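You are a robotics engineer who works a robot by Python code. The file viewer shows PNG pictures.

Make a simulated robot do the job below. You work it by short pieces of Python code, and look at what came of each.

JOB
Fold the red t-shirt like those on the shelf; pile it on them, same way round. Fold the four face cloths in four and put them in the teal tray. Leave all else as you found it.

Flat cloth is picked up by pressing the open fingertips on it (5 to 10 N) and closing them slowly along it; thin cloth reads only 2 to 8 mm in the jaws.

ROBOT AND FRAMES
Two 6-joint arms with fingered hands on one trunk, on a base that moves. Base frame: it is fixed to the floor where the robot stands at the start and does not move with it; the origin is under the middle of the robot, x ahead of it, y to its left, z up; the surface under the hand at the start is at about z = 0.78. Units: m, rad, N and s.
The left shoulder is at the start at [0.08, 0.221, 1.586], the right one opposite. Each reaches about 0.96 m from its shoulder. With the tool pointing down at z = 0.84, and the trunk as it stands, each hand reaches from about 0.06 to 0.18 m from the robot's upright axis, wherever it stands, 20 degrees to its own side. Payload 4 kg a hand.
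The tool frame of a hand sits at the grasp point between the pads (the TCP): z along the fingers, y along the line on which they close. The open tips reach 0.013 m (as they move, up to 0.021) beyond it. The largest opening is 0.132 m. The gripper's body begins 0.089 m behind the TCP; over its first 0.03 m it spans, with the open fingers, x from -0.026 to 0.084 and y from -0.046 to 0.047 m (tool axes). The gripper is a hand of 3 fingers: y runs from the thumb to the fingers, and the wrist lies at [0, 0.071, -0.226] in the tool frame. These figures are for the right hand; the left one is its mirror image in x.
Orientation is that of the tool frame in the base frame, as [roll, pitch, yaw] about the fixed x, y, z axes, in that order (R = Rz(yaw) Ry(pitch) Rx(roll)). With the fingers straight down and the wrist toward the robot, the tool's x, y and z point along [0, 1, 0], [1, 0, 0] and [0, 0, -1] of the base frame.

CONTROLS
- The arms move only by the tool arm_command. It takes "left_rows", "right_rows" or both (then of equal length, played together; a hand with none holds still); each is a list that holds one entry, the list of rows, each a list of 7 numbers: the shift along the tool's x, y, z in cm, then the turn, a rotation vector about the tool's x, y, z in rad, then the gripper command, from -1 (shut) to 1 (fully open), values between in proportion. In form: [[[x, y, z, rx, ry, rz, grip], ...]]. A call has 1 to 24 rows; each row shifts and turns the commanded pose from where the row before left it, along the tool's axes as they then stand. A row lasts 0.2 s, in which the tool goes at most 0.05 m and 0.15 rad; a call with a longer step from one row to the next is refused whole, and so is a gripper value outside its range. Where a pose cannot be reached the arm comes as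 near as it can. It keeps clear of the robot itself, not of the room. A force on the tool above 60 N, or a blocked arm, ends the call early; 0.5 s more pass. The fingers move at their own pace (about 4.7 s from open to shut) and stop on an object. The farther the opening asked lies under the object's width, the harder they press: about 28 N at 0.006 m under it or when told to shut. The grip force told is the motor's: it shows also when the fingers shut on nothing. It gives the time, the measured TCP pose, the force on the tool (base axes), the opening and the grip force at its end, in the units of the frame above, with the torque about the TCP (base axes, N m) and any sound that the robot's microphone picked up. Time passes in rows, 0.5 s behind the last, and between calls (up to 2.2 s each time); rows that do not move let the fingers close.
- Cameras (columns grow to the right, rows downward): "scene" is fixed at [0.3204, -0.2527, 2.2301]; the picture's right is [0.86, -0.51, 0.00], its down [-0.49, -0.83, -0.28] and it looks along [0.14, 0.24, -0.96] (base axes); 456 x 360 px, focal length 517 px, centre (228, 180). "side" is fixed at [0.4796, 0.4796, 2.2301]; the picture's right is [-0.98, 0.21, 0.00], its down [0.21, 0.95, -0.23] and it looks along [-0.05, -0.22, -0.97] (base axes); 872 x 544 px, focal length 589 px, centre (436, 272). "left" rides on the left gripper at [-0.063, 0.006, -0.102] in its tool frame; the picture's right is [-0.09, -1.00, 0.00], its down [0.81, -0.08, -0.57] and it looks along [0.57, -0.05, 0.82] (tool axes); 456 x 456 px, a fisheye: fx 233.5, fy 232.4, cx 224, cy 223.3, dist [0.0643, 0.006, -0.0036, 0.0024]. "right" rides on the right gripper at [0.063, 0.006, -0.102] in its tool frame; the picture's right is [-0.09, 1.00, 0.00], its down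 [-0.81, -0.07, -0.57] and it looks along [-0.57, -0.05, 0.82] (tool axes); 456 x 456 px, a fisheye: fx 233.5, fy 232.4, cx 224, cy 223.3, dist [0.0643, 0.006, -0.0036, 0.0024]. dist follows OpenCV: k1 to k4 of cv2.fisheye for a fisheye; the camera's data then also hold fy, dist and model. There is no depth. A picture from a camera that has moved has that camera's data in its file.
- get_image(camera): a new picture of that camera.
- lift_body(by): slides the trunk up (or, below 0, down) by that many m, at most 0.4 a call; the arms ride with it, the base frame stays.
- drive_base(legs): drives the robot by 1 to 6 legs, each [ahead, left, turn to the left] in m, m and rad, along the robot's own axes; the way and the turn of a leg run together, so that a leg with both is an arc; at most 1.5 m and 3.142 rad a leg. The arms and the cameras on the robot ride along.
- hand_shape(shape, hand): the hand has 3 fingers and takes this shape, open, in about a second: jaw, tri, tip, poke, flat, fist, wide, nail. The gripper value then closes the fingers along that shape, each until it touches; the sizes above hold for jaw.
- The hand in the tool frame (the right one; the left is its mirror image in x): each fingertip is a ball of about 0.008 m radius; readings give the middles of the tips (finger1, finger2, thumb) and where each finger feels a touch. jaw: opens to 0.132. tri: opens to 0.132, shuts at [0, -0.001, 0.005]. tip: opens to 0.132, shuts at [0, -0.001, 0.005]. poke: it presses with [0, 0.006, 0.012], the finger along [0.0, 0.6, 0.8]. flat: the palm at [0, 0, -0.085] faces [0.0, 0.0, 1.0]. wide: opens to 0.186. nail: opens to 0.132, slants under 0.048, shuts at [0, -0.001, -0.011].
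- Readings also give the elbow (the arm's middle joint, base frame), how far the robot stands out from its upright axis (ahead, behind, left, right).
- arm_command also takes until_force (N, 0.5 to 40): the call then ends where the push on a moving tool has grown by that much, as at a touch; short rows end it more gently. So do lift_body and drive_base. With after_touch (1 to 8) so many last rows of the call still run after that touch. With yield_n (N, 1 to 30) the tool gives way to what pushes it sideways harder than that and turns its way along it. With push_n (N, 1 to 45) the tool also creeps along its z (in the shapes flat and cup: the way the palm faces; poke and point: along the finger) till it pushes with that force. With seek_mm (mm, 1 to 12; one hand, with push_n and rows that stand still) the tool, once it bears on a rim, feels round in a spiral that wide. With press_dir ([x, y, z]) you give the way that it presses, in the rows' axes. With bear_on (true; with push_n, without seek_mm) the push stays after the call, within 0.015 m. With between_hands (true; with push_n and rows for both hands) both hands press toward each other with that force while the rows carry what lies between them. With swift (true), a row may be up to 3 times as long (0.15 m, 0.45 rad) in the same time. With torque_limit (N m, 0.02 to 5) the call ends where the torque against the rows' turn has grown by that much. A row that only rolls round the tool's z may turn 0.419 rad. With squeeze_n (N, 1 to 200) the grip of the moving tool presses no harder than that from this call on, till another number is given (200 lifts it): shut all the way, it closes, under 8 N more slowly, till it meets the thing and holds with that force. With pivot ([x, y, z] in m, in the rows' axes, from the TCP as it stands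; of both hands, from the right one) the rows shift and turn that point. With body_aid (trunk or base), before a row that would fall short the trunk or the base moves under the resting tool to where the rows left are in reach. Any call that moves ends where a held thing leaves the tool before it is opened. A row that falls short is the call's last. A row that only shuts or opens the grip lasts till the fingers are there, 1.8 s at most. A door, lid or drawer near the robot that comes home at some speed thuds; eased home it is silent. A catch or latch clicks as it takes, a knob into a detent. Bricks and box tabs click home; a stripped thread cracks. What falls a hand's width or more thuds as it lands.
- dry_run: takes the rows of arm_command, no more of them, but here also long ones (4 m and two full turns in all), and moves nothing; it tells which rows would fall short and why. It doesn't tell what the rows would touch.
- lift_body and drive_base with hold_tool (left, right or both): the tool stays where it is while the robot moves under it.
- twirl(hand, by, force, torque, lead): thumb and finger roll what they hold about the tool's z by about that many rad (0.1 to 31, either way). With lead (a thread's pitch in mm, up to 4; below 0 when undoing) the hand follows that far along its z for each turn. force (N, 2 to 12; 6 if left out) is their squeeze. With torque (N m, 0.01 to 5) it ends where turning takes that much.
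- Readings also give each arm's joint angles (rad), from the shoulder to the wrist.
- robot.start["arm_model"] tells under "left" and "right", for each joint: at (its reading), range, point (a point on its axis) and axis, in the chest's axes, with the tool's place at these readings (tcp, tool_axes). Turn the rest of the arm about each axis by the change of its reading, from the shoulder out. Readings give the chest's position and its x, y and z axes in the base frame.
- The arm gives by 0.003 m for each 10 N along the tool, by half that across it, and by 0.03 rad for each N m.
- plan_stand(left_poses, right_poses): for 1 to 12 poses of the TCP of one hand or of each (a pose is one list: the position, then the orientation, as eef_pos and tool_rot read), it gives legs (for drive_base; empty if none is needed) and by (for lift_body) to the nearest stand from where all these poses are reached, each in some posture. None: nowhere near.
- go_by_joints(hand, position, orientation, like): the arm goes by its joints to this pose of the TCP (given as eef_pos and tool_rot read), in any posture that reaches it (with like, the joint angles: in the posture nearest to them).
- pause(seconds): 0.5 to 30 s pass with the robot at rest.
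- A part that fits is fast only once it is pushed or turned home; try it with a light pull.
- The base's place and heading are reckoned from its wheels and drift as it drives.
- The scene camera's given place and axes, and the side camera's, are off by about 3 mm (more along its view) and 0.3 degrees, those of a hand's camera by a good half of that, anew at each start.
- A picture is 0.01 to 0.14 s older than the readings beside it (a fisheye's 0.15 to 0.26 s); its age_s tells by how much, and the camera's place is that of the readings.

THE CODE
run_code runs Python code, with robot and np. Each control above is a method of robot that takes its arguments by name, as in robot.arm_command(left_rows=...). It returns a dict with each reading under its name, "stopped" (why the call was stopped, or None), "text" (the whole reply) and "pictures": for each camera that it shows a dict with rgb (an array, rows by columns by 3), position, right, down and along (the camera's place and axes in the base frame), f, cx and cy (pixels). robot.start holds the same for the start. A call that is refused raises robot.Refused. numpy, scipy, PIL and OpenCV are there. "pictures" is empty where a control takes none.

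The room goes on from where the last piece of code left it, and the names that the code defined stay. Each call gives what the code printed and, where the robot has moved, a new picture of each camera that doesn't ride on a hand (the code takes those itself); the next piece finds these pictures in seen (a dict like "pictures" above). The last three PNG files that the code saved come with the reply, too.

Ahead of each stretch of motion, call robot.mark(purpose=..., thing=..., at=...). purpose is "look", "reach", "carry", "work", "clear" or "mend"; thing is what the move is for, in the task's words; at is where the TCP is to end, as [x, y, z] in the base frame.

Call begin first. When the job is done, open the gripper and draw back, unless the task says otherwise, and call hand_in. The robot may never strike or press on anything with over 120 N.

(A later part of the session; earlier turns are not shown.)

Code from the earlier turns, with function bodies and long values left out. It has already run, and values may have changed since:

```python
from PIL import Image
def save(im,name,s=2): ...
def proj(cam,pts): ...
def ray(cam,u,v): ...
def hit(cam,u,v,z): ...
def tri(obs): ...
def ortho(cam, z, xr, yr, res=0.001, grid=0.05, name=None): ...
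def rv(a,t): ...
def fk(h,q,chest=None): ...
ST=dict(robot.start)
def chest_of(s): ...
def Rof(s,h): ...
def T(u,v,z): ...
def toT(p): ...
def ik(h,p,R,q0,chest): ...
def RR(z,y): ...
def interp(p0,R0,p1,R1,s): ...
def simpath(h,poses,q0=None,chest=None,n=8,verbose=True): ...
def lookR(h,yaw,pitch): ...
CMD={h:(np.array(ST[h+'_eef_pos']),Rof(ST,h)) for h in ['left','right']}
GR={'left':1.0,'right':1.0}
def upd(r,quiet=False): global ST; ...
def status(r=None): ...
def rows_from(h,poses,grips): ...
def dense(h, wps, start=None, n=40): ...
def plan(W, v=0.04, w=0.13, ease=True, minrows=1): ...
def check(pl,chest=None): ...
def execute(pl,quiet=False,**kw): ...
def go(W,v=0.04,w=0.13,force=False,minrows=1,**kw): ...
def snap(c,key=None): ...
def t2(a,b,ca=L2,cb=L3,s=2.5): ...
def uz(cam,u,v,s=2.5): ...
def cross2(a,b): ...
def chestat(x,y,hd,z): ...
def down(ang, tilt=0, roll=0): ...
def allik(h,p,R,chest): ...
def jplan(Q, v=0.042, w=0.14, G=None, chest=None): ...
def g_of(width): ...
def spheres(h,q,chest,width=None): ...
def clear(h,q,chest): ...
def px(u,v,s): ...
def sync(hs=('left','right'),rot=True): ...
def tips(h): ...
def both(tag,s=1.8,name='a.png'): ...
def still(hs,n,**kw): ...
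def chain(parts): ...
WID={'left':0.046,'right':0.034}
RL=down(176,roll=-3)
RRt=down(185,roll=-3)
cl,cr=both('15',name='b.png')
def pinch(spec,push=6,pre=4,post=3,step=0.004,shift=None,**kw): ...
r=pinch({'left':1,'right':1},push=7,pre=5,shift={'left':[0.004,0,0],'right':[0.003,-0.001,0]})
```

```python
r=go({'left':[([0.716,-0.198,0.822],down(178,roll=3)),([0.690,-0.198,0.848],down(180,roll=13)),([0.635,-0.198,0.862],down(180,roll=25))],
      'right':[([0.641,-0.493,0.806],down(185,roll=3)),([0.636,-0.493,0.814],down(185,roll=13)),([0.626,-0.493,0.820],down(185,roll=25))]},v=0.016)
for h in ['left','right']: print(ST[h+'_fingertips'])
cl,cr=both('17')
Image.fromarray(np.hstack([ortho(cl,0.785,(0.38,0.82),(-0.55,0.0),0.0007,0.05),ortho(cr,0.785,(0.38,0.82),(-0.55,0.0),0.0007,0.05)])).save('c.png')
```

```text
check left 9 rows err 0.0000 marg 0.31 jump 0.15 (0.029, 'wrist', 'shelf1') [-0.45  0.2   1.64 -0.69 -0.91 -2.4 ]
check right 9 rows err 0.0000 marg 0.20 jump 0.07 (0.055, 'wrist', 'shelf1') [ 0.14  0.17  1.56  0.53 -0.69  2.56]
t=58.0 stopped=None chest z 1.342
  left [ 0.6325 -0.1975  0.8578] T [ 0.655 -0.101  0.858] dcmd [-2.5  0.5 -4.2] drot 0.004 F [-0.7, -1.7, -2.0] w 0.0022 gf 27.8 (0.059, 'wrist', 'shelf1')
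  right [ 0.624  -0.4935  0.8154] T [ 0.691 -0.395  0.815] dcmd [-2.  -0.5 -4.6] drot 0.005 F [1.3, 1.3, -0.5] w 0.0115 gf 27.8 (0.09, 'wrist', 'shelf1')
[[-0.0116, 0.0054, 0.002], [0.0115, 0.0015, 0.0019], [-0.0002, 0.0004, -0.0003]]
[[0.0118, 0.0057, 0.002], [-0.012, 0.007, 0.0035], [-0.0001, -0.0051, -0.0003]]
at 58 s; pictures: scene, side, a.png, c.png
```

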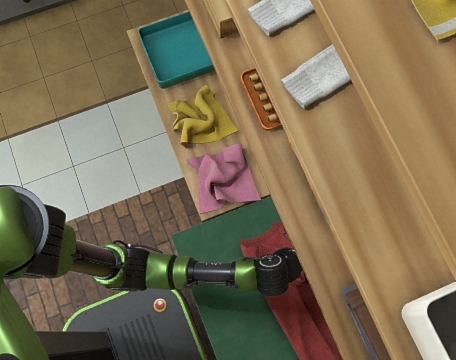

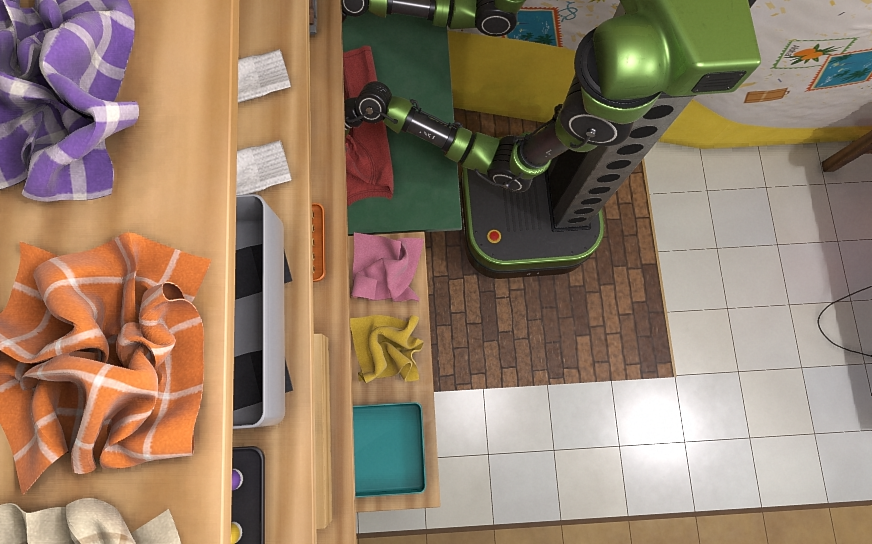

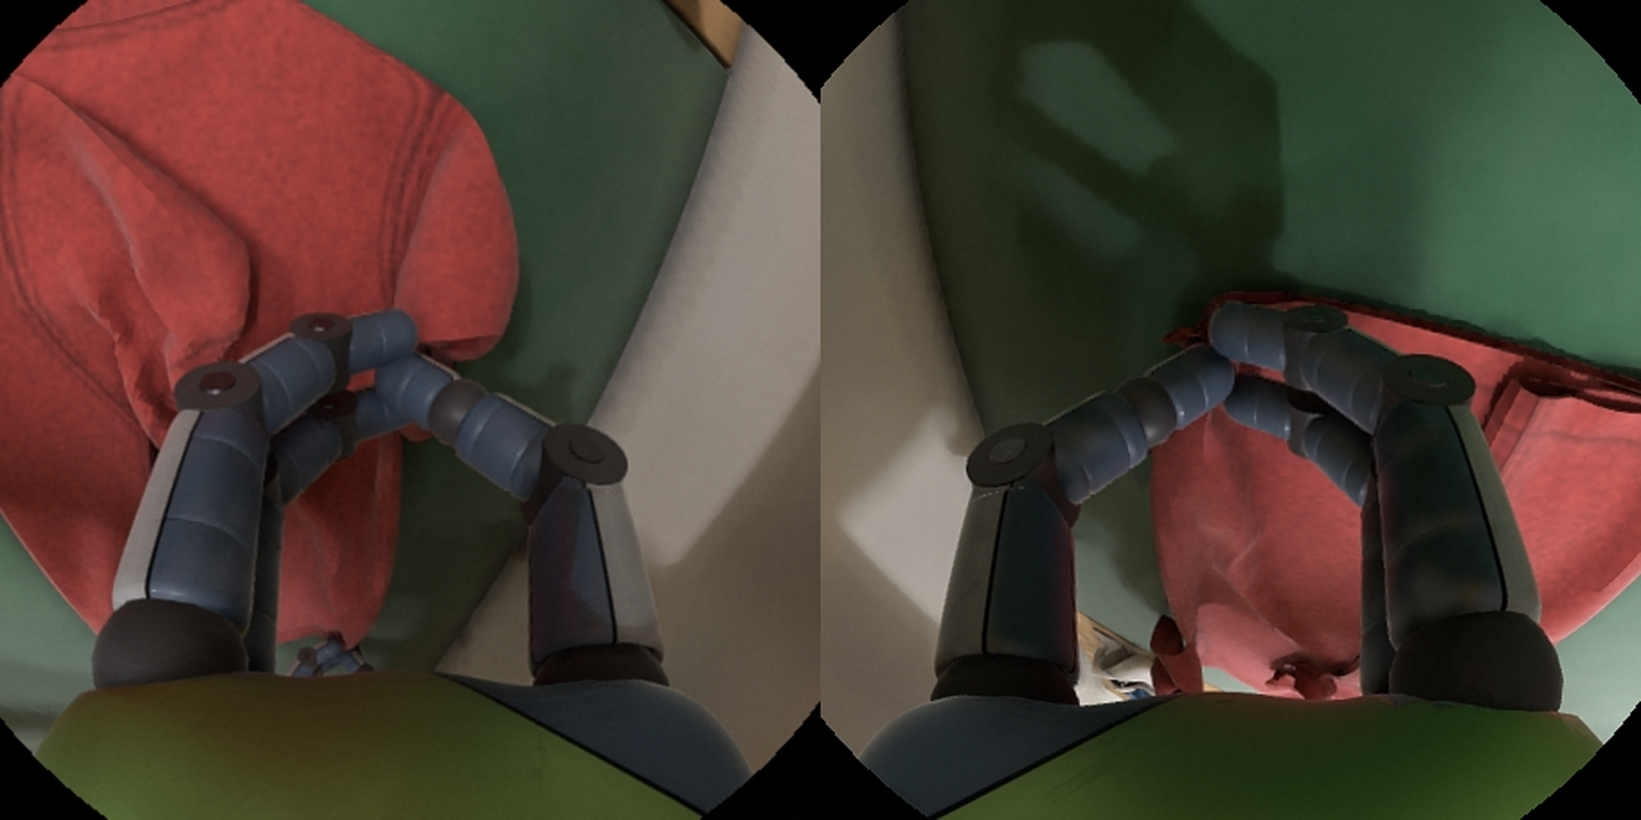

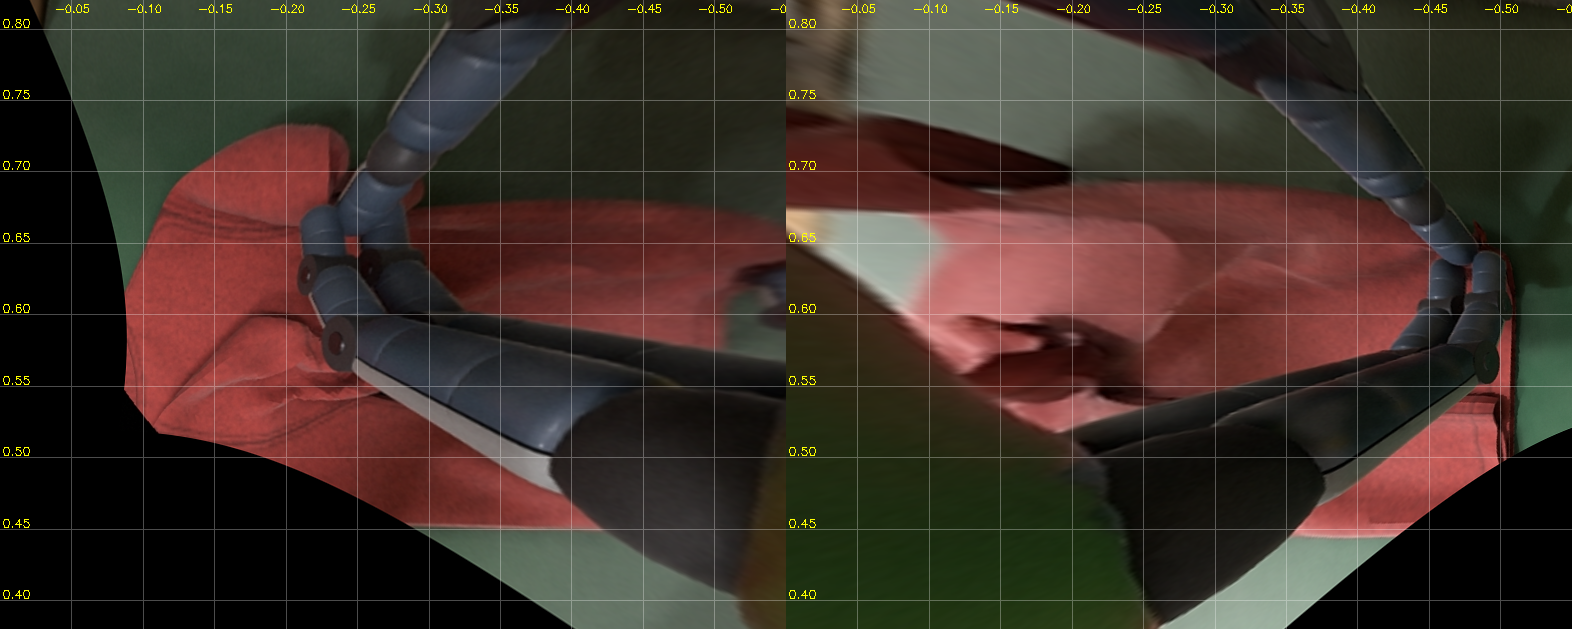

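```python
save(cr['rgb'][300:400,140:310],'a.png',8)
save(cl['rgb'][30:280,150:320],'b.png',4)
```

```text
at 58 s; pictures: a.png, b.png
```

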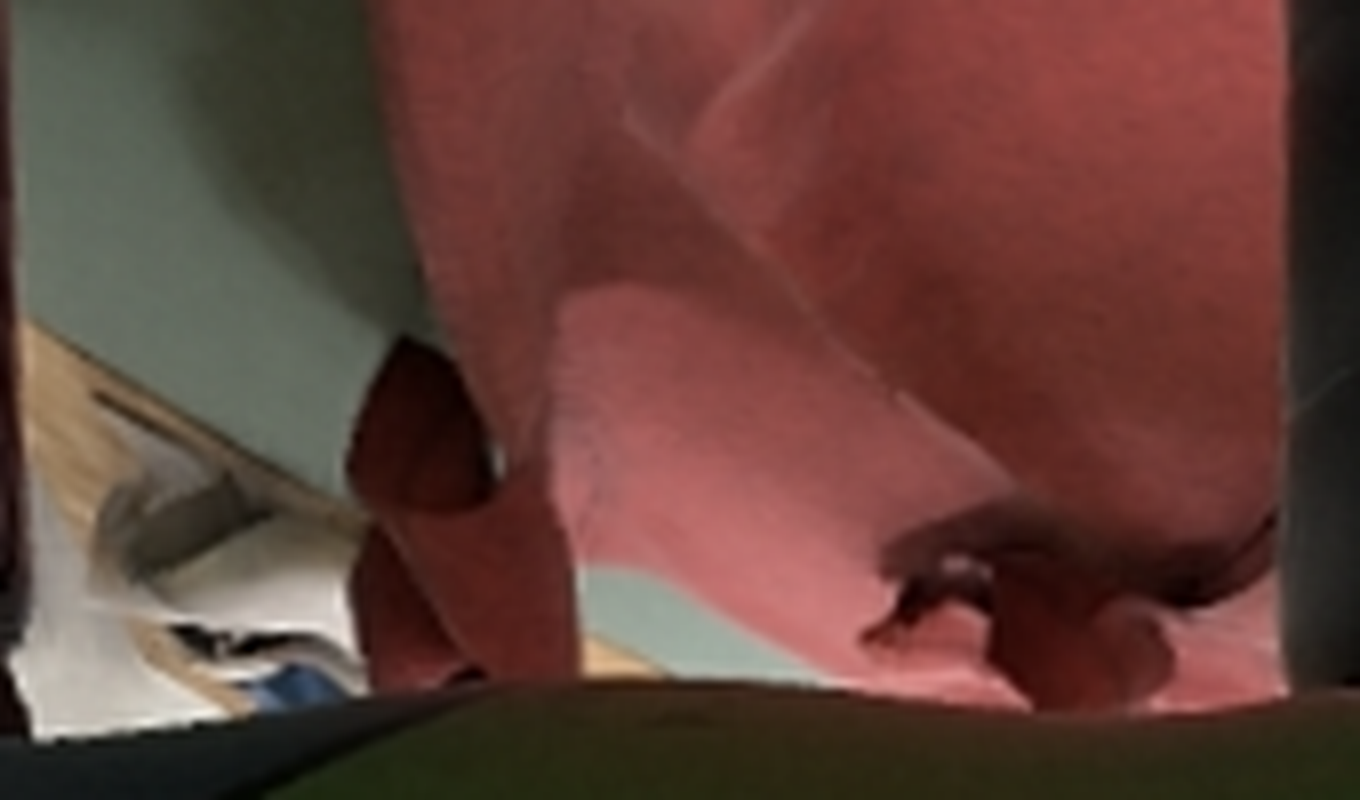

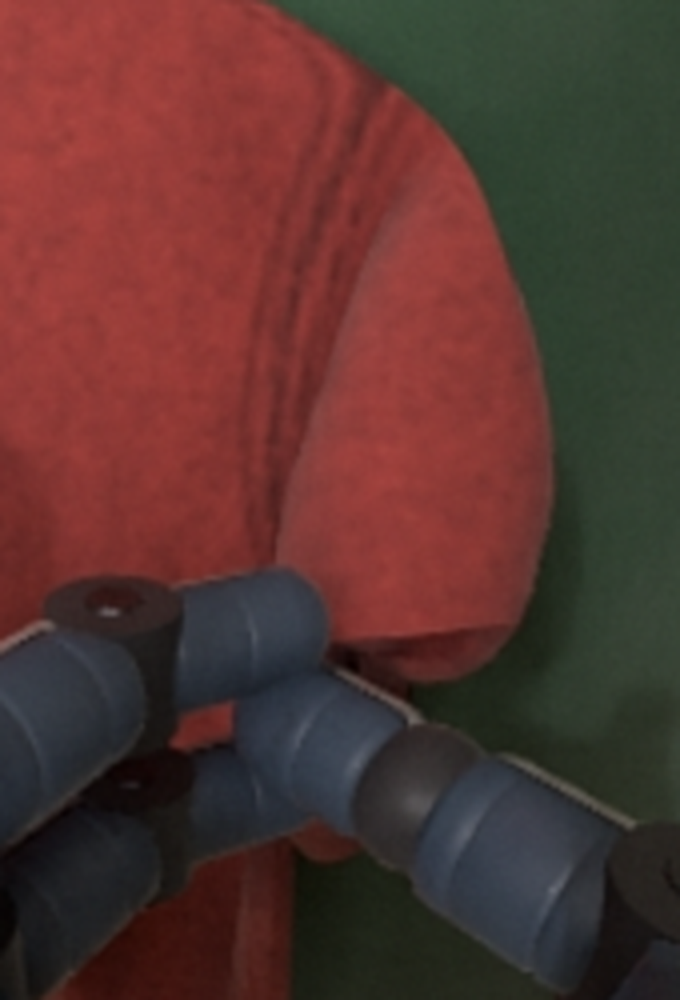

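```python
sync()
r=go({'left':[([0.595,-0.196,0.853],down(180,roll=28)),([0.562,-0.194,0.835],down(180,roll=30))],
      'right':[([0.611,-0.492,0.815],down(185,roll=28)),([0.598,-0.491,0.811],down(185,roll=30))]},v=0.014)
for h in ['left','right']: print(ST[h+'_fingertips'])
cl,cr=both('18')
Image.fromarray(np.hstack([ortho(cl,0.785,(0.38,0.82),(-0.55,0.0),0.0007,0.05),ortho(cr,0.785,(0.38,0.82),(-0.55,0.0),0.0007,0.05)])).save('c.png')
```

```text
check left 7 rows err 0.0000 marg 0.62 jump 0.04 (0.064, 'wrist', 'shelf1') [-0.57 -0.01  1.77 -0.91 -0.88 -2.17]
check right 7 rows err 0.0000 marg 0.46 jump 0.02 (0.086, 'palm', 'table') [ 0.16  0.06  1.63  0.68 -0.6   2.41]
t=60.0 stopped=None chest z 1.342
  left [ 0.5617 -0.1941  0.8345] T [ 0.584 -0.108  0.834] dcmd [-0.3 -0.1 -0.5] drot 0.005 F [-0.5, -2.4, -1.7] w 0.0022 gf 28.0 (0.11, 'palm', 'table')
  right [ 0.5974 -0.4907  0.8114] T [ 0.664 -0.396  0.811] dcmd [-0.6  0.3  0.4] drot 0.005 F [1.2, 1.6, -0.6] w 0.0115 gf 27.7 (0.088, 'palm', 'table')
[[-0.0116, 0.0054, 0.002], [0.0115, 0.0015, 0.0019], [-0.0002, 0.0004, -0.0003]]
[[0.0118, 0.0057, 0.002], [-0.012, 0.007, 0.0035], [-0.0001, -0.0051, -0.0003]]
at 60 s; pictures: scene, side, a.png, c.png
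```

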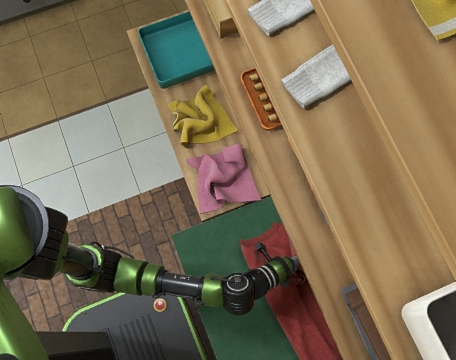

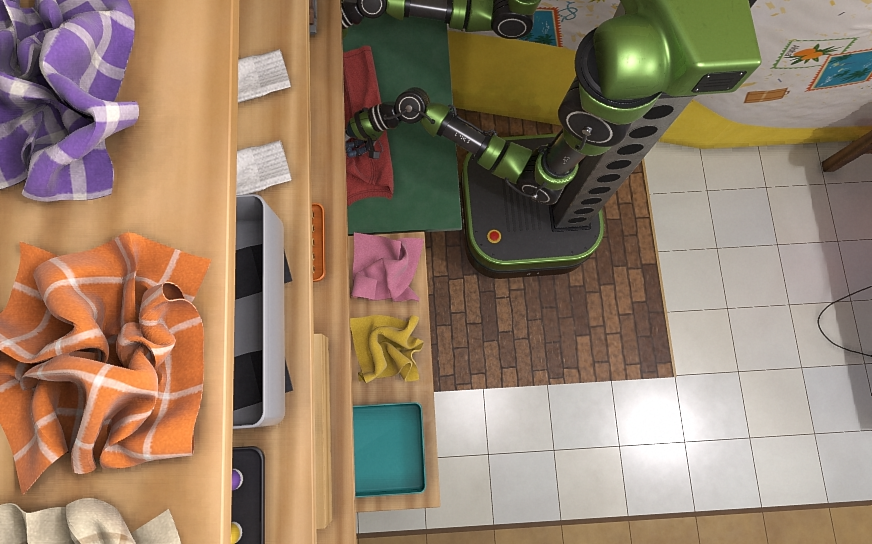

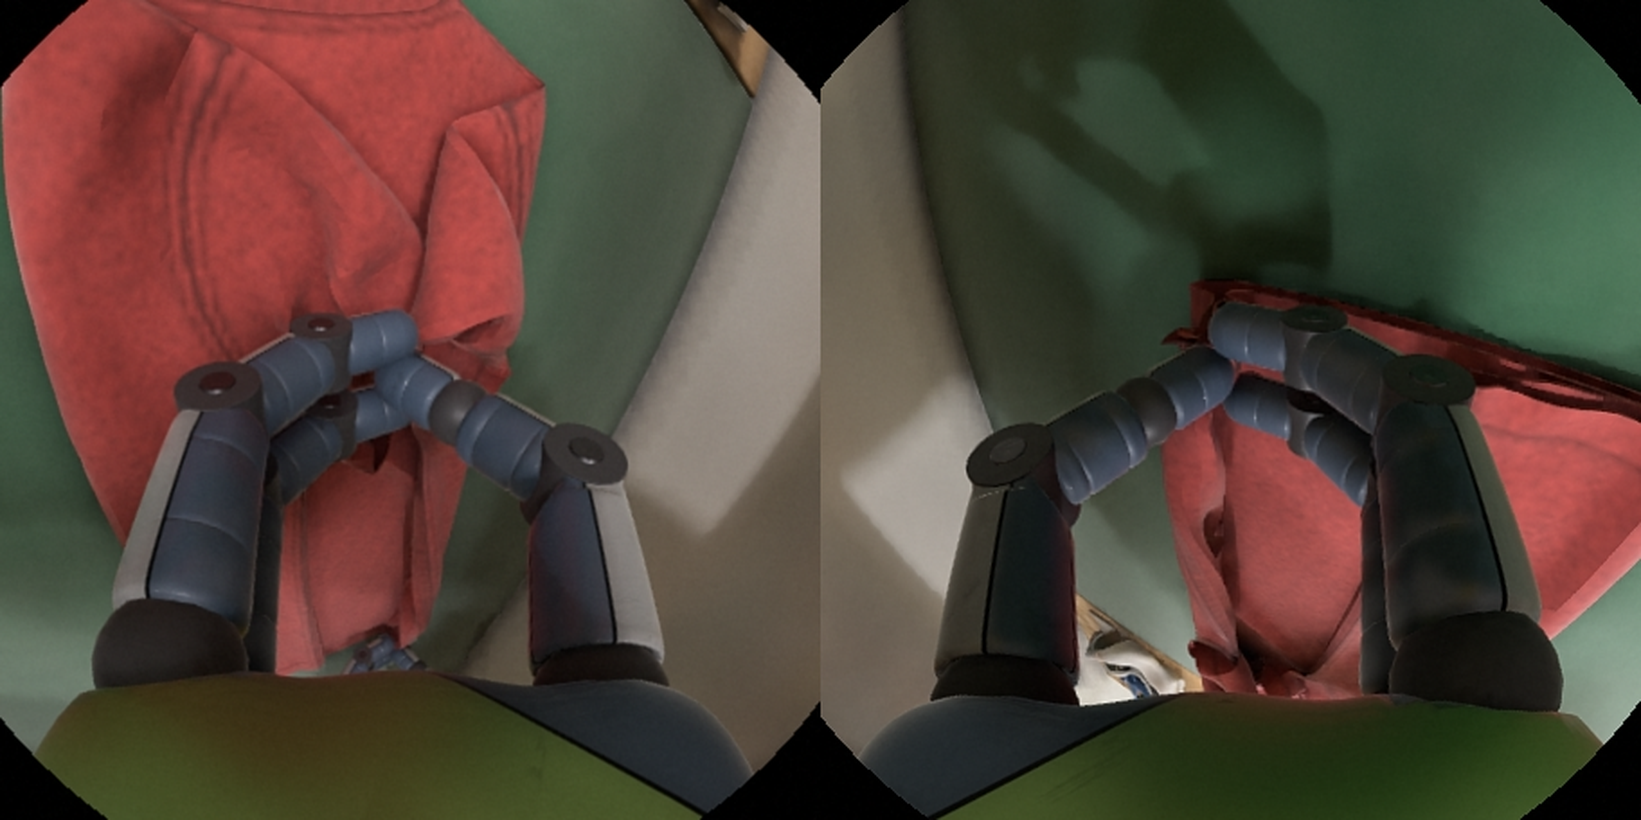

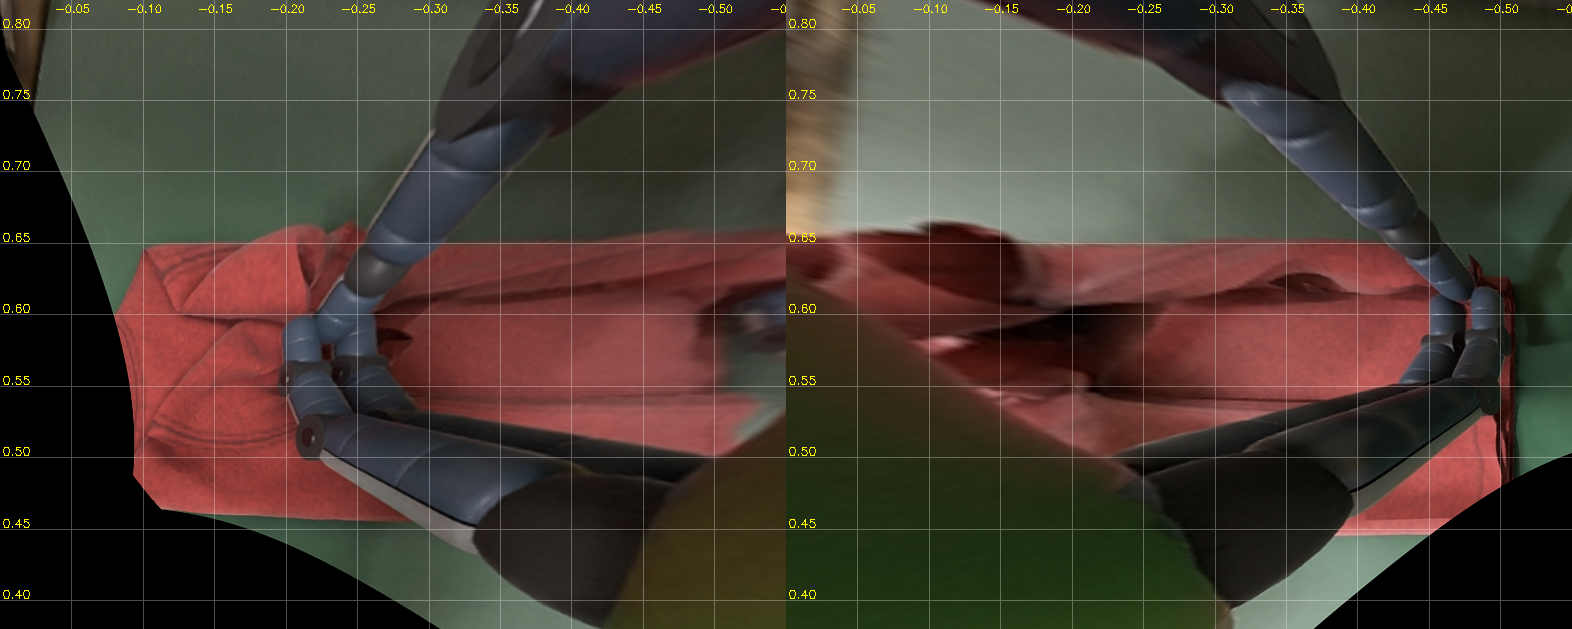

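```python
sync()
r=go({'left':[([0.540,-0.192,0.832],down(180,roll=30)),([0.520,-0.190,0.822],down(180,roll=30))],
      'right':[([0.587,-0.492,0.810],down(185,roll=30)),([0.579,-0.493,0.808],down(185,roll=30))]},v=0.012)
for h in ['left','right']: print(ST[h+'_fingertips'])
cl,cr=both('19')
Image.fromarray(np.hstack([ortho(cl,0.785,(0.38,0.82),(-0.55,0.0),0.0007,0.05),ortho(cr,0.785,(0.38,0.82),(-0.55,0.0),0.0007,0.05)])).save('c.png')
```

```text
check left 5 rows err 0.0000 marg 0.74 jump 0.03 (0.097, 'palm', 'table') [-0.64 -0.1   1.83 -0.98 -0.92 -2.09]
check right 5 rows err 0.0000 marg 0.58 jump 0.01 (0.083, 'palm', 'table') [ 0.18  0.01  1.67  0.71 -0.61  2.38]
t=61.6 stopped=None chest z 1.342
  left [ 0.5205 -0.19    0.822 ] T [ 0.543 -0.11   0.822] dcmd [0.5 0.  0. ] drot 0.004 F [-0.1, -2.4, -1.9] w 0.0022 gf 27.8 (0.098, 'palm', 'table')
  right [ 0.5792 -0.4932  0.8082] T [ 0.646 -0.401  0.808] dcmd [ 0.2 -0.2  0.2] drot 0.004 F [1.6, 2.4, -1.1] w 0.0115 gf 28.3 (0.085, 'palm', 'table')
[[-0.0116, 0.0054, 0.002], [0.0115, 0.0015, 0.0019], [-0.0002, 0.0004, -0.0003]]
[[0.0118, 0.0057, 0.002], [-0.012, 0.007, 0.0035], [-0.0001, -0.0051, -0.0003]]
at 62 s; pictures: scene, side, a.png, c.png
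```

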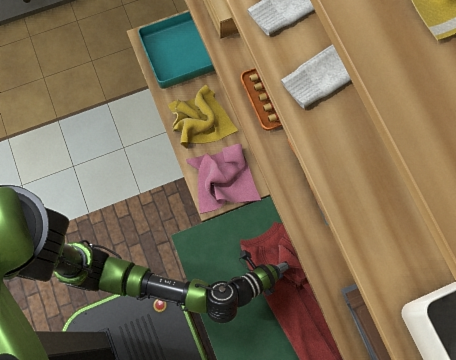

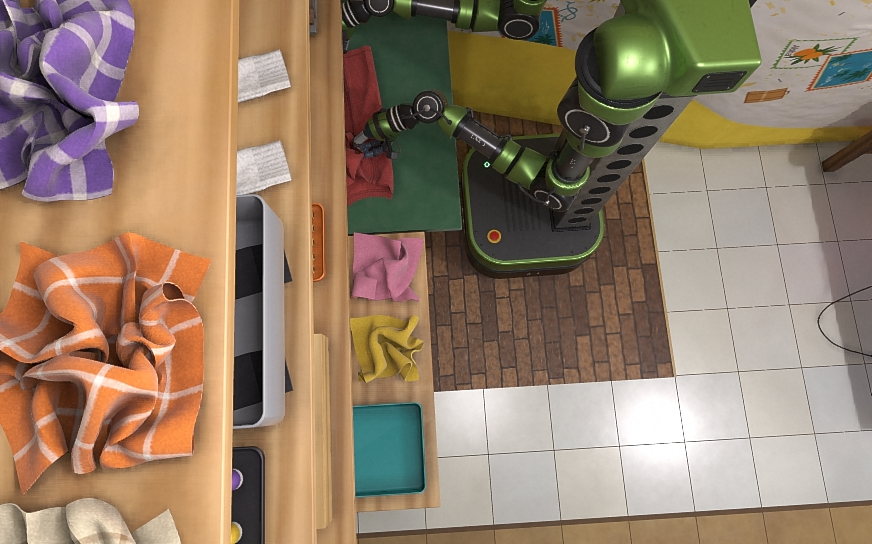

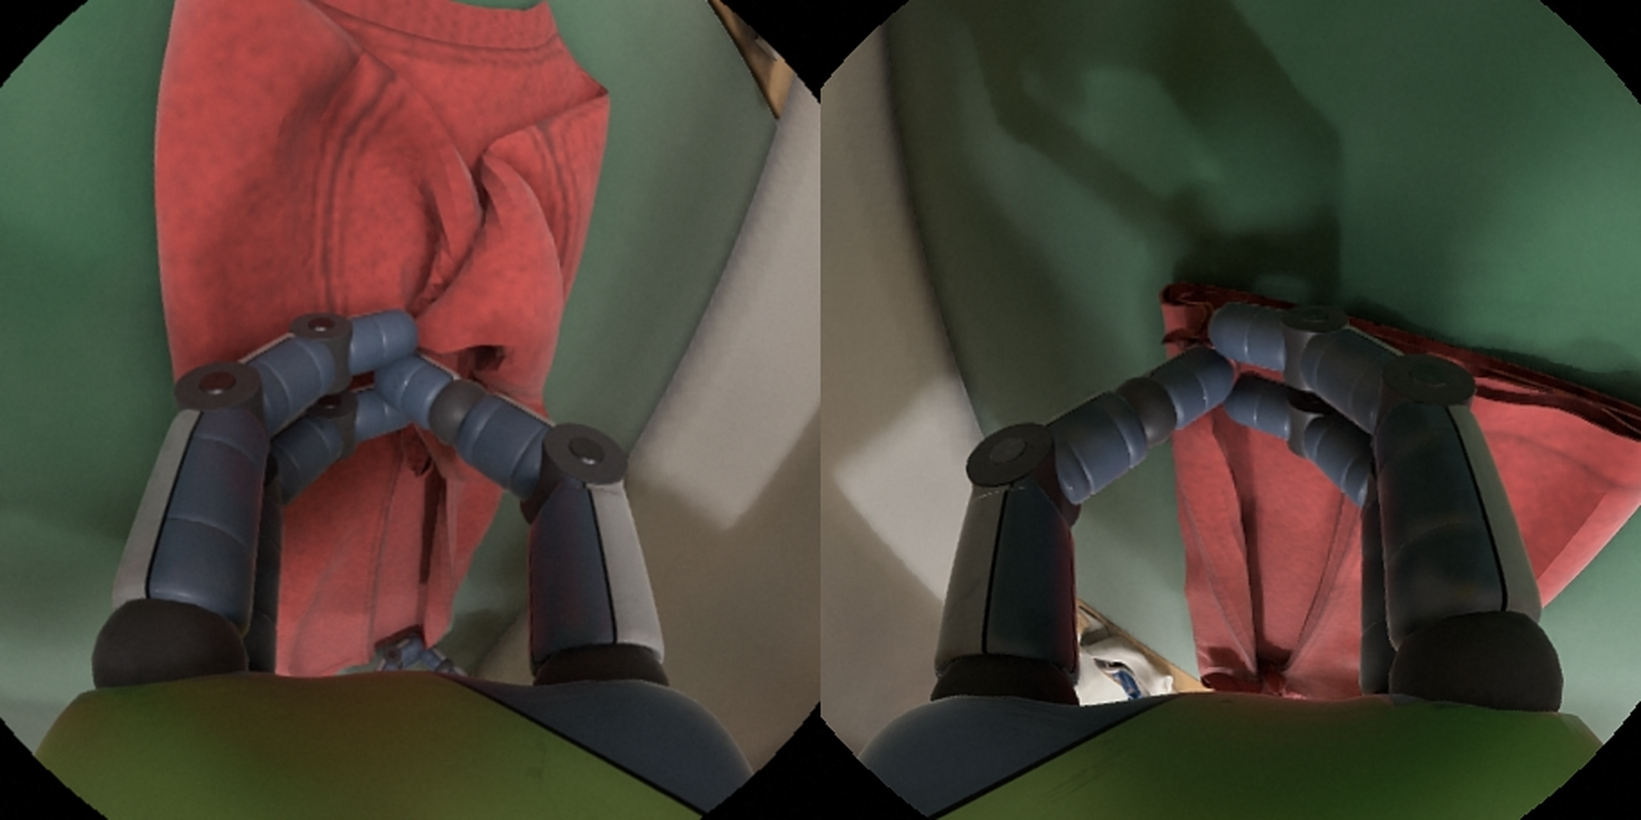

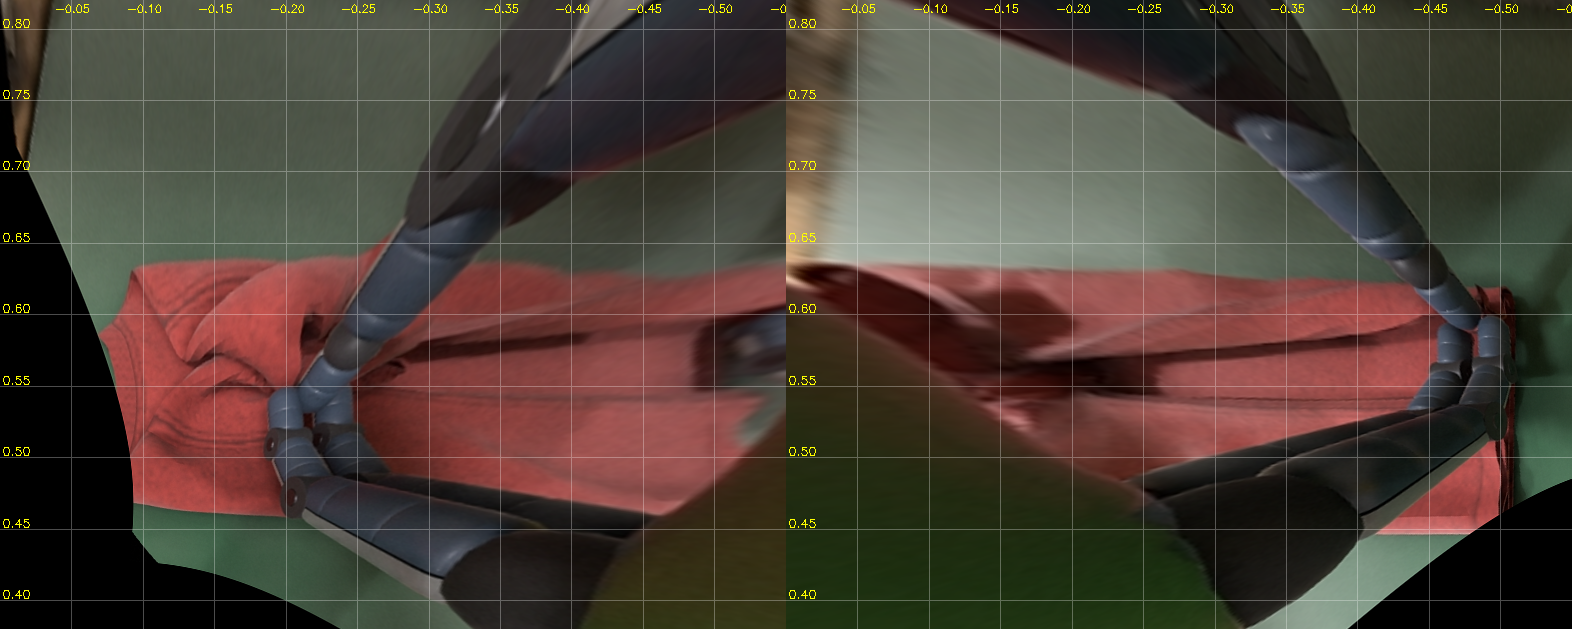

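```python
sync(); WID={'left':0.035,'right':0.035}
robot.mark(purpose='clear',thing='red t-shirt, far side folded',at=[0.46,-0.15,0.88])
pl=chain([({'left':[([0.510,-0.190,0.824],down(180,roll=8),g_of(0.032))],'right':[([0.572,-0.493,0.807],down(185,roll=2),g_of(0.032))]},dict(minrows=7,ease=False)),
          ({'left':[([0.475,-0.190,0.826],down(180,roll=2)),([0.455,-0.17,0.89],down(180,roll=8))],'right':[([0.525,-0.493,0.806],down(185,roll=-4)),([0.47,-0.46,0.88],down(190,roll=8))]},dict(v=0.025))])
if check(pl): r=execute(pl)
cl,cr=both('20')
Image.fromarray(np.hstack([ortho(cl,0.787,(0.38,0.72),(-0.55,0.0),0.0007,0.05),ortho(cr,0.787,(0.38,0.72),(-0.55,0.0),0.0007,0.05)])).save('c.png')
```

```text
check left 14 rows err 0.0000 marg 0.43 jump 0.08 (0.094, 'wrist', 'shelf1') [-0.58 -0.04  2.14 -0.52 -1.42 -2.53]
check right 14 rows err 0.0000 marg 0.21 jump 0.12 (0.034, 'wrist', 'shelf1') [ 0.13 -0.04  2.1   0.34 -1.29  2.74]
t=65.3 stopped=None chest z 1.342
  left [ 0.4551 -0.1696  0.8897] T [ 0.475 -0.1    0.89 ] dcmd [ 0.1  0.4 -0.3] drot 0.003 F [-0.9, -0.6, -1.3] w 0.0313 gf 0.0 (0.103, 'wrist', 'shelf1')
  right [ 0.4703 -0.4604  0.8801] T [ 0.534 -0.385  0.88 ] dcmd [ 0.3 -0.4  0.1] drot 0.004 F [0.9, 0.5, -0.2] w 0.0313 gf 0.0 (0.06, 'wrist', 'shelf1')
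at 65 s; pictures: scene, side, a.png, c.png
```

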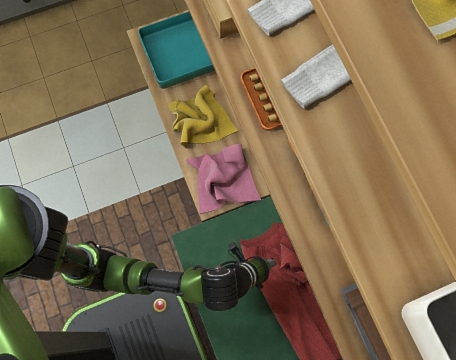

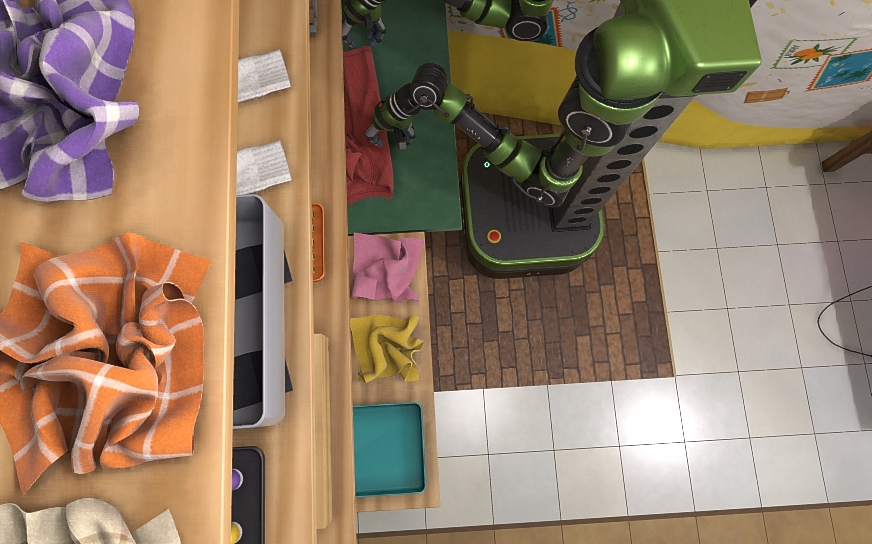

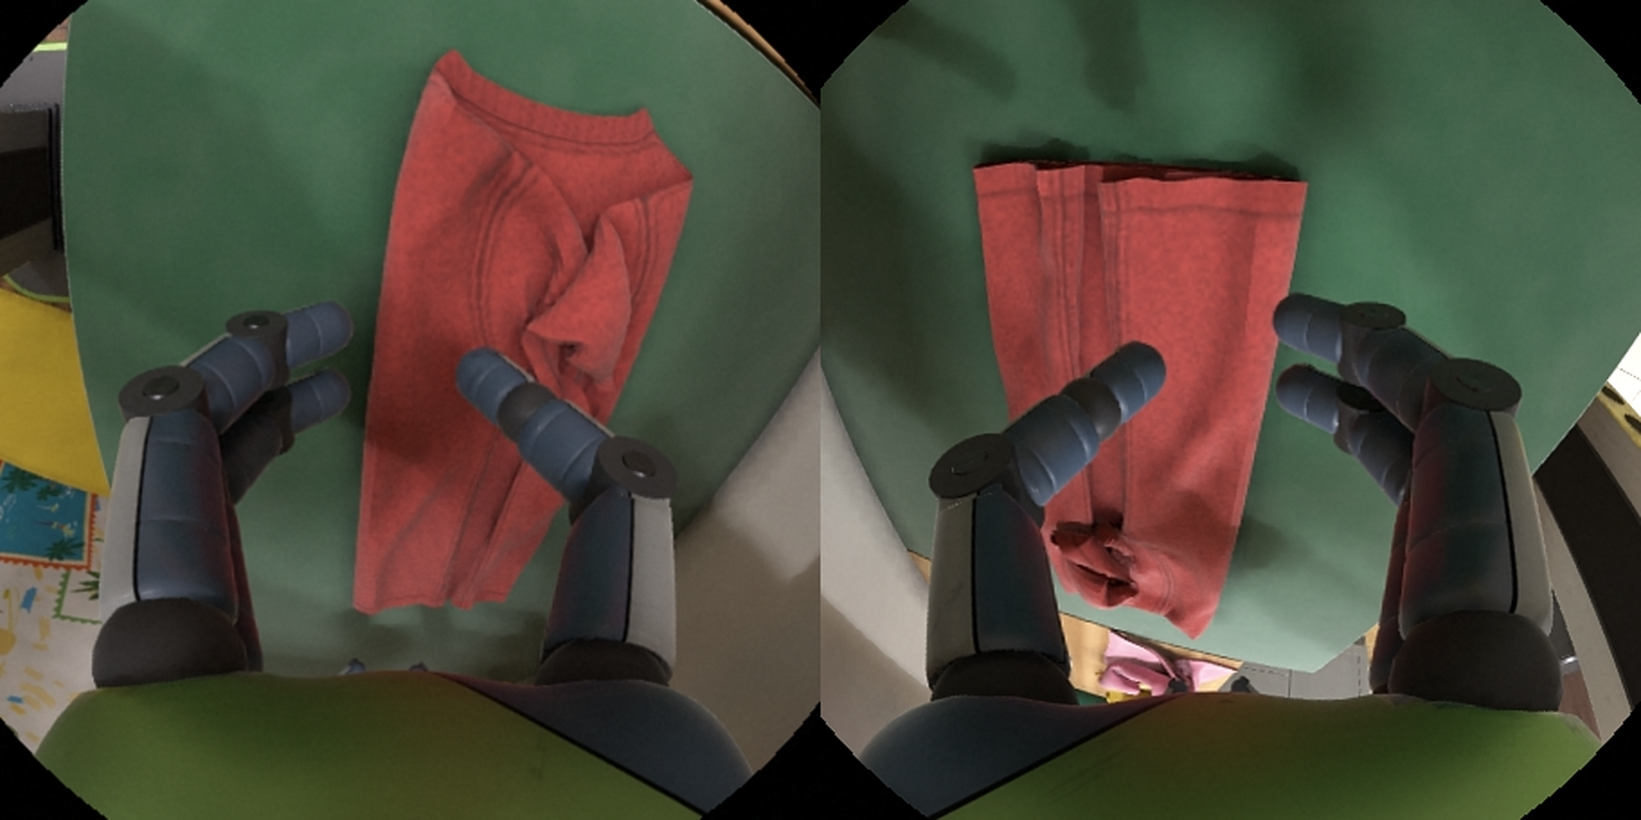

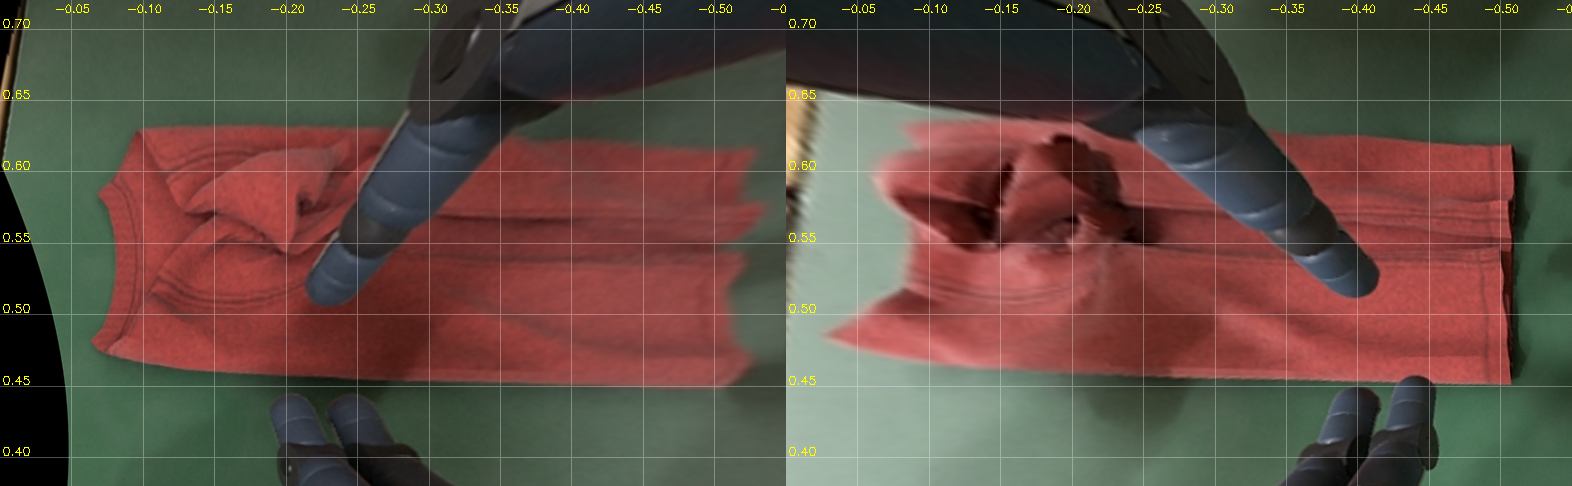

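```python
D=snap('side');S=snap('scene')
save(cl['rgb'][20:260,190:400],'a.png',4.5)
save(cr['rgb'][260:370,110:240],'b.png',8)
save(np.hstack([D['rgb'][90:210,335:415],S['rgb'][210:330,235:315]]),'c.png',8)
```

```text
at 65 s; pictures: a.png, b.png, c.png
```

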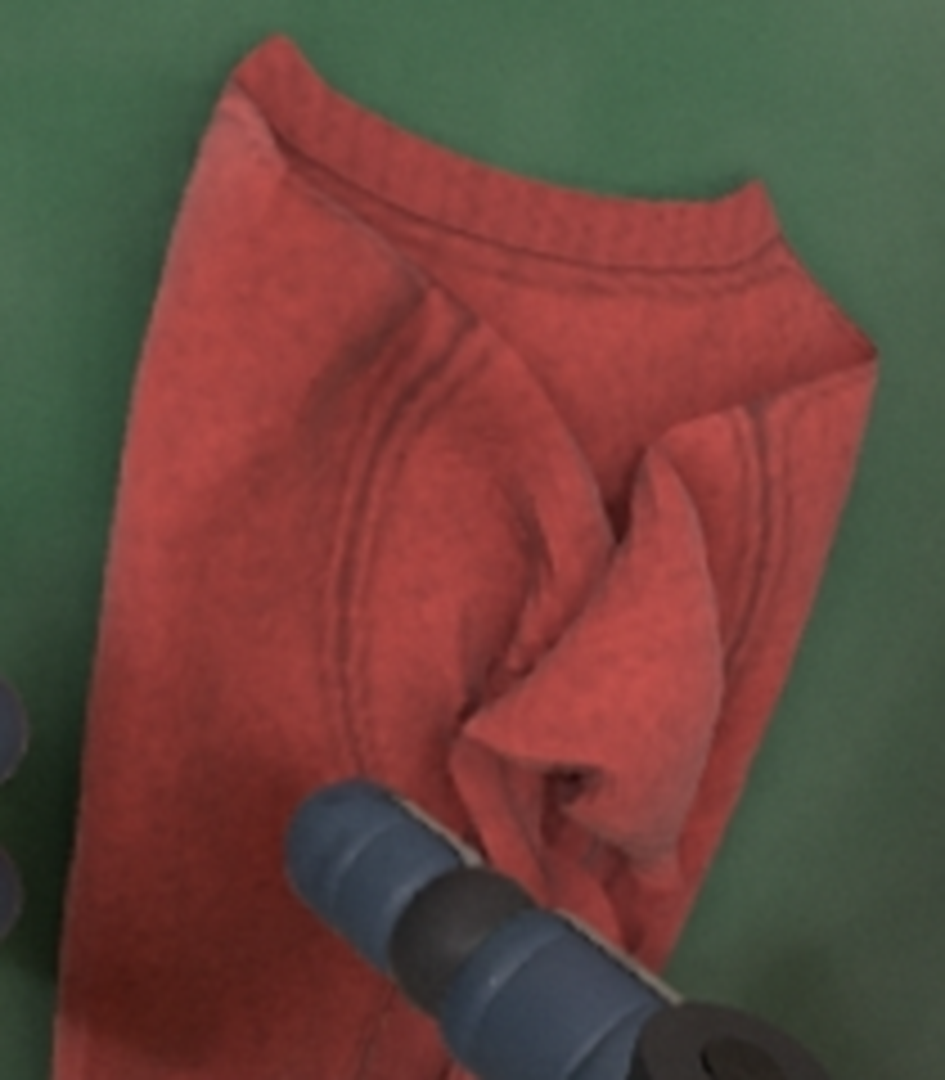

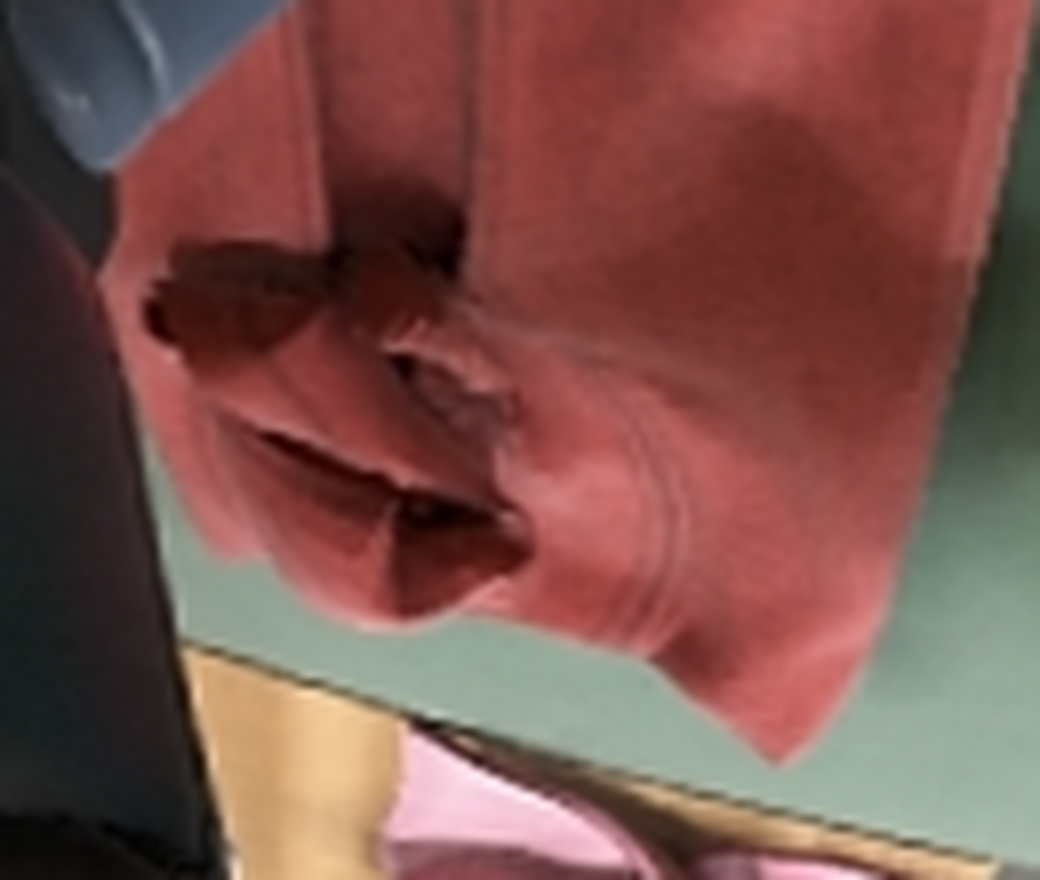

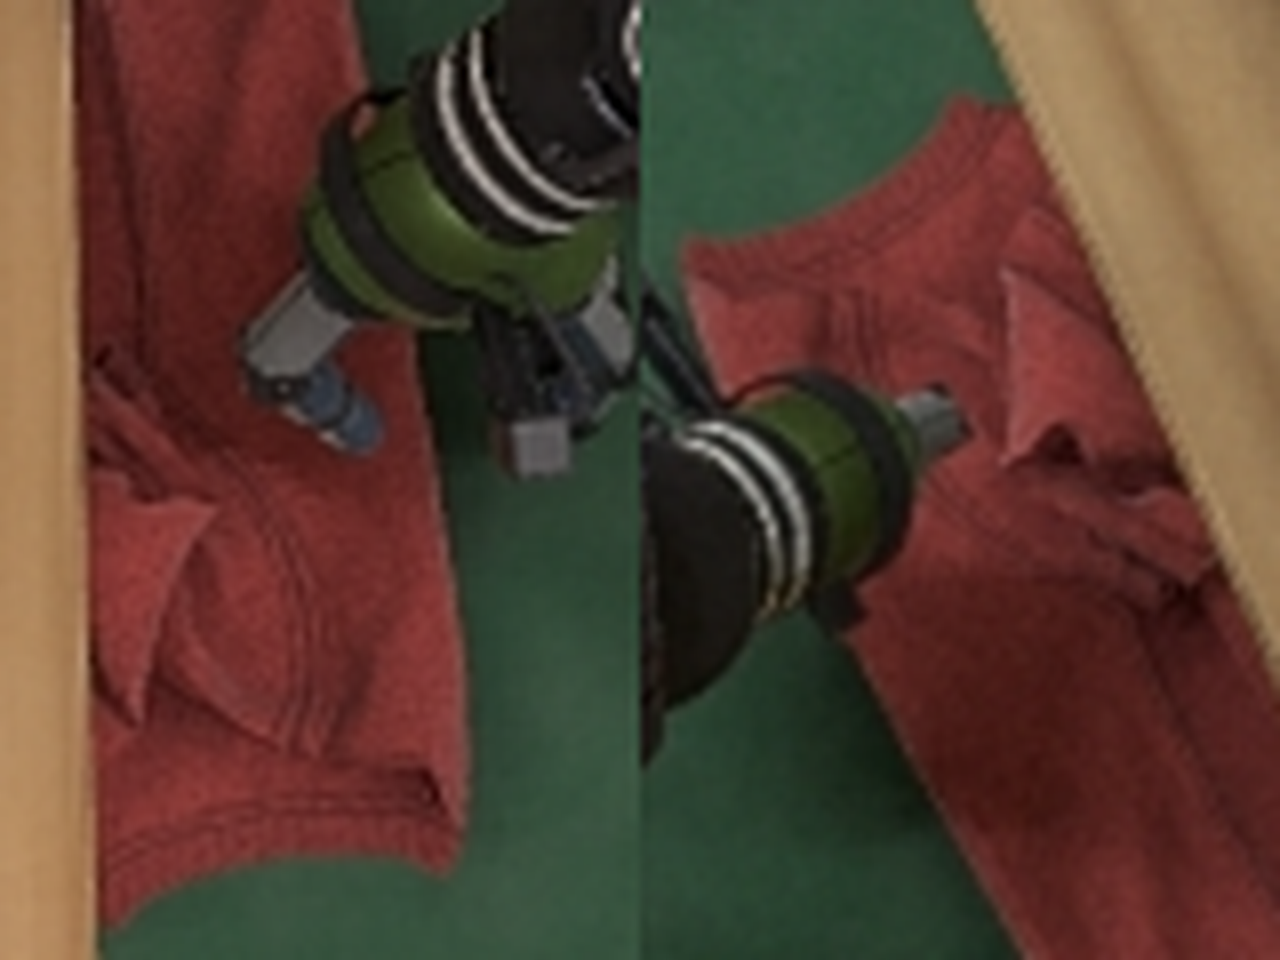

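```python
def cpx(x0,y0,s): return lambda u,v:((u+.5)/s-.5+x0,(v+.5)/s-.5+y0)
a_=cpx(190,20,4.5); b_=cpx(110,260,8); d_=cpx(335,90,8); s_=cpx(235-80,210,8)
def show(n,obs):
    X,e=tri(obs); print(n,np.round(X,3),e); return X
show('near point',[(cl,*a_(465,728)),(cr,*b_(532,548)),(D,*d_(215,505)),(S,*s_(1003,463))])
show('upper point',[(cl,*a_(652,448)),(D,*d_(138,722)),(S,*s_(1003,268))])
show('hole',[(cl,*a_(590,775)),(cr,*b_(400,500)),(S,*s_(1060,430))])
show('tip A?',[(cl,*a_(680,890)),(cr,*b_(205,395))])
show('collar near',[(cl,*a_(280,35)),(cr,*b_(778,765)),(D,*d_(445,875)),(S,*s_(685,238))])
show('shoulder far',[(cl,*a_(877,355)),(cr,*b_(222,560))])
show('B corner',[(cr,*b_(148,305)),(S,*s_(1210,560))])
```

```text
near point [ 0.529 -0.188  0.816] [array([0.1, 1.6]), array([1.8, 1.2]), array([1.1, 1.6]), array([2.3, 0.3])]
upper point [ 0.565 -0.128  0.801] [array([1.5, 0.6]), array([1.9, 0.6]), array([ 1.4, -0. ])]
hole [ 0.555 -0.19   0.816] [array([-3.9, -5. ]), array([2.4, 3.1]), array([3.6, 0.3])]
tip A? [ 0.594 -0.223  0.818] [array([-1.2, -0.4]), array([-0.8,  0.3])]
collar near [ 0.48  -0.062  0.798] [array([ 1.3, -5. ]), array([ 1.9, -0.8]), array([ 1.3, -1.1]), array([ 2.4, -0.9])]
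shoulder far [ 0.625 -0.096  0.792] [array([0.8, 0.2]), array([ 0.4, -0.2])]
B corner [ 0.581 -0.252  0.819] [array([10.5,  3.1]), array([ 5.6, -1. ])]
at 65 s; pictures: none, as the robot has not moved
```

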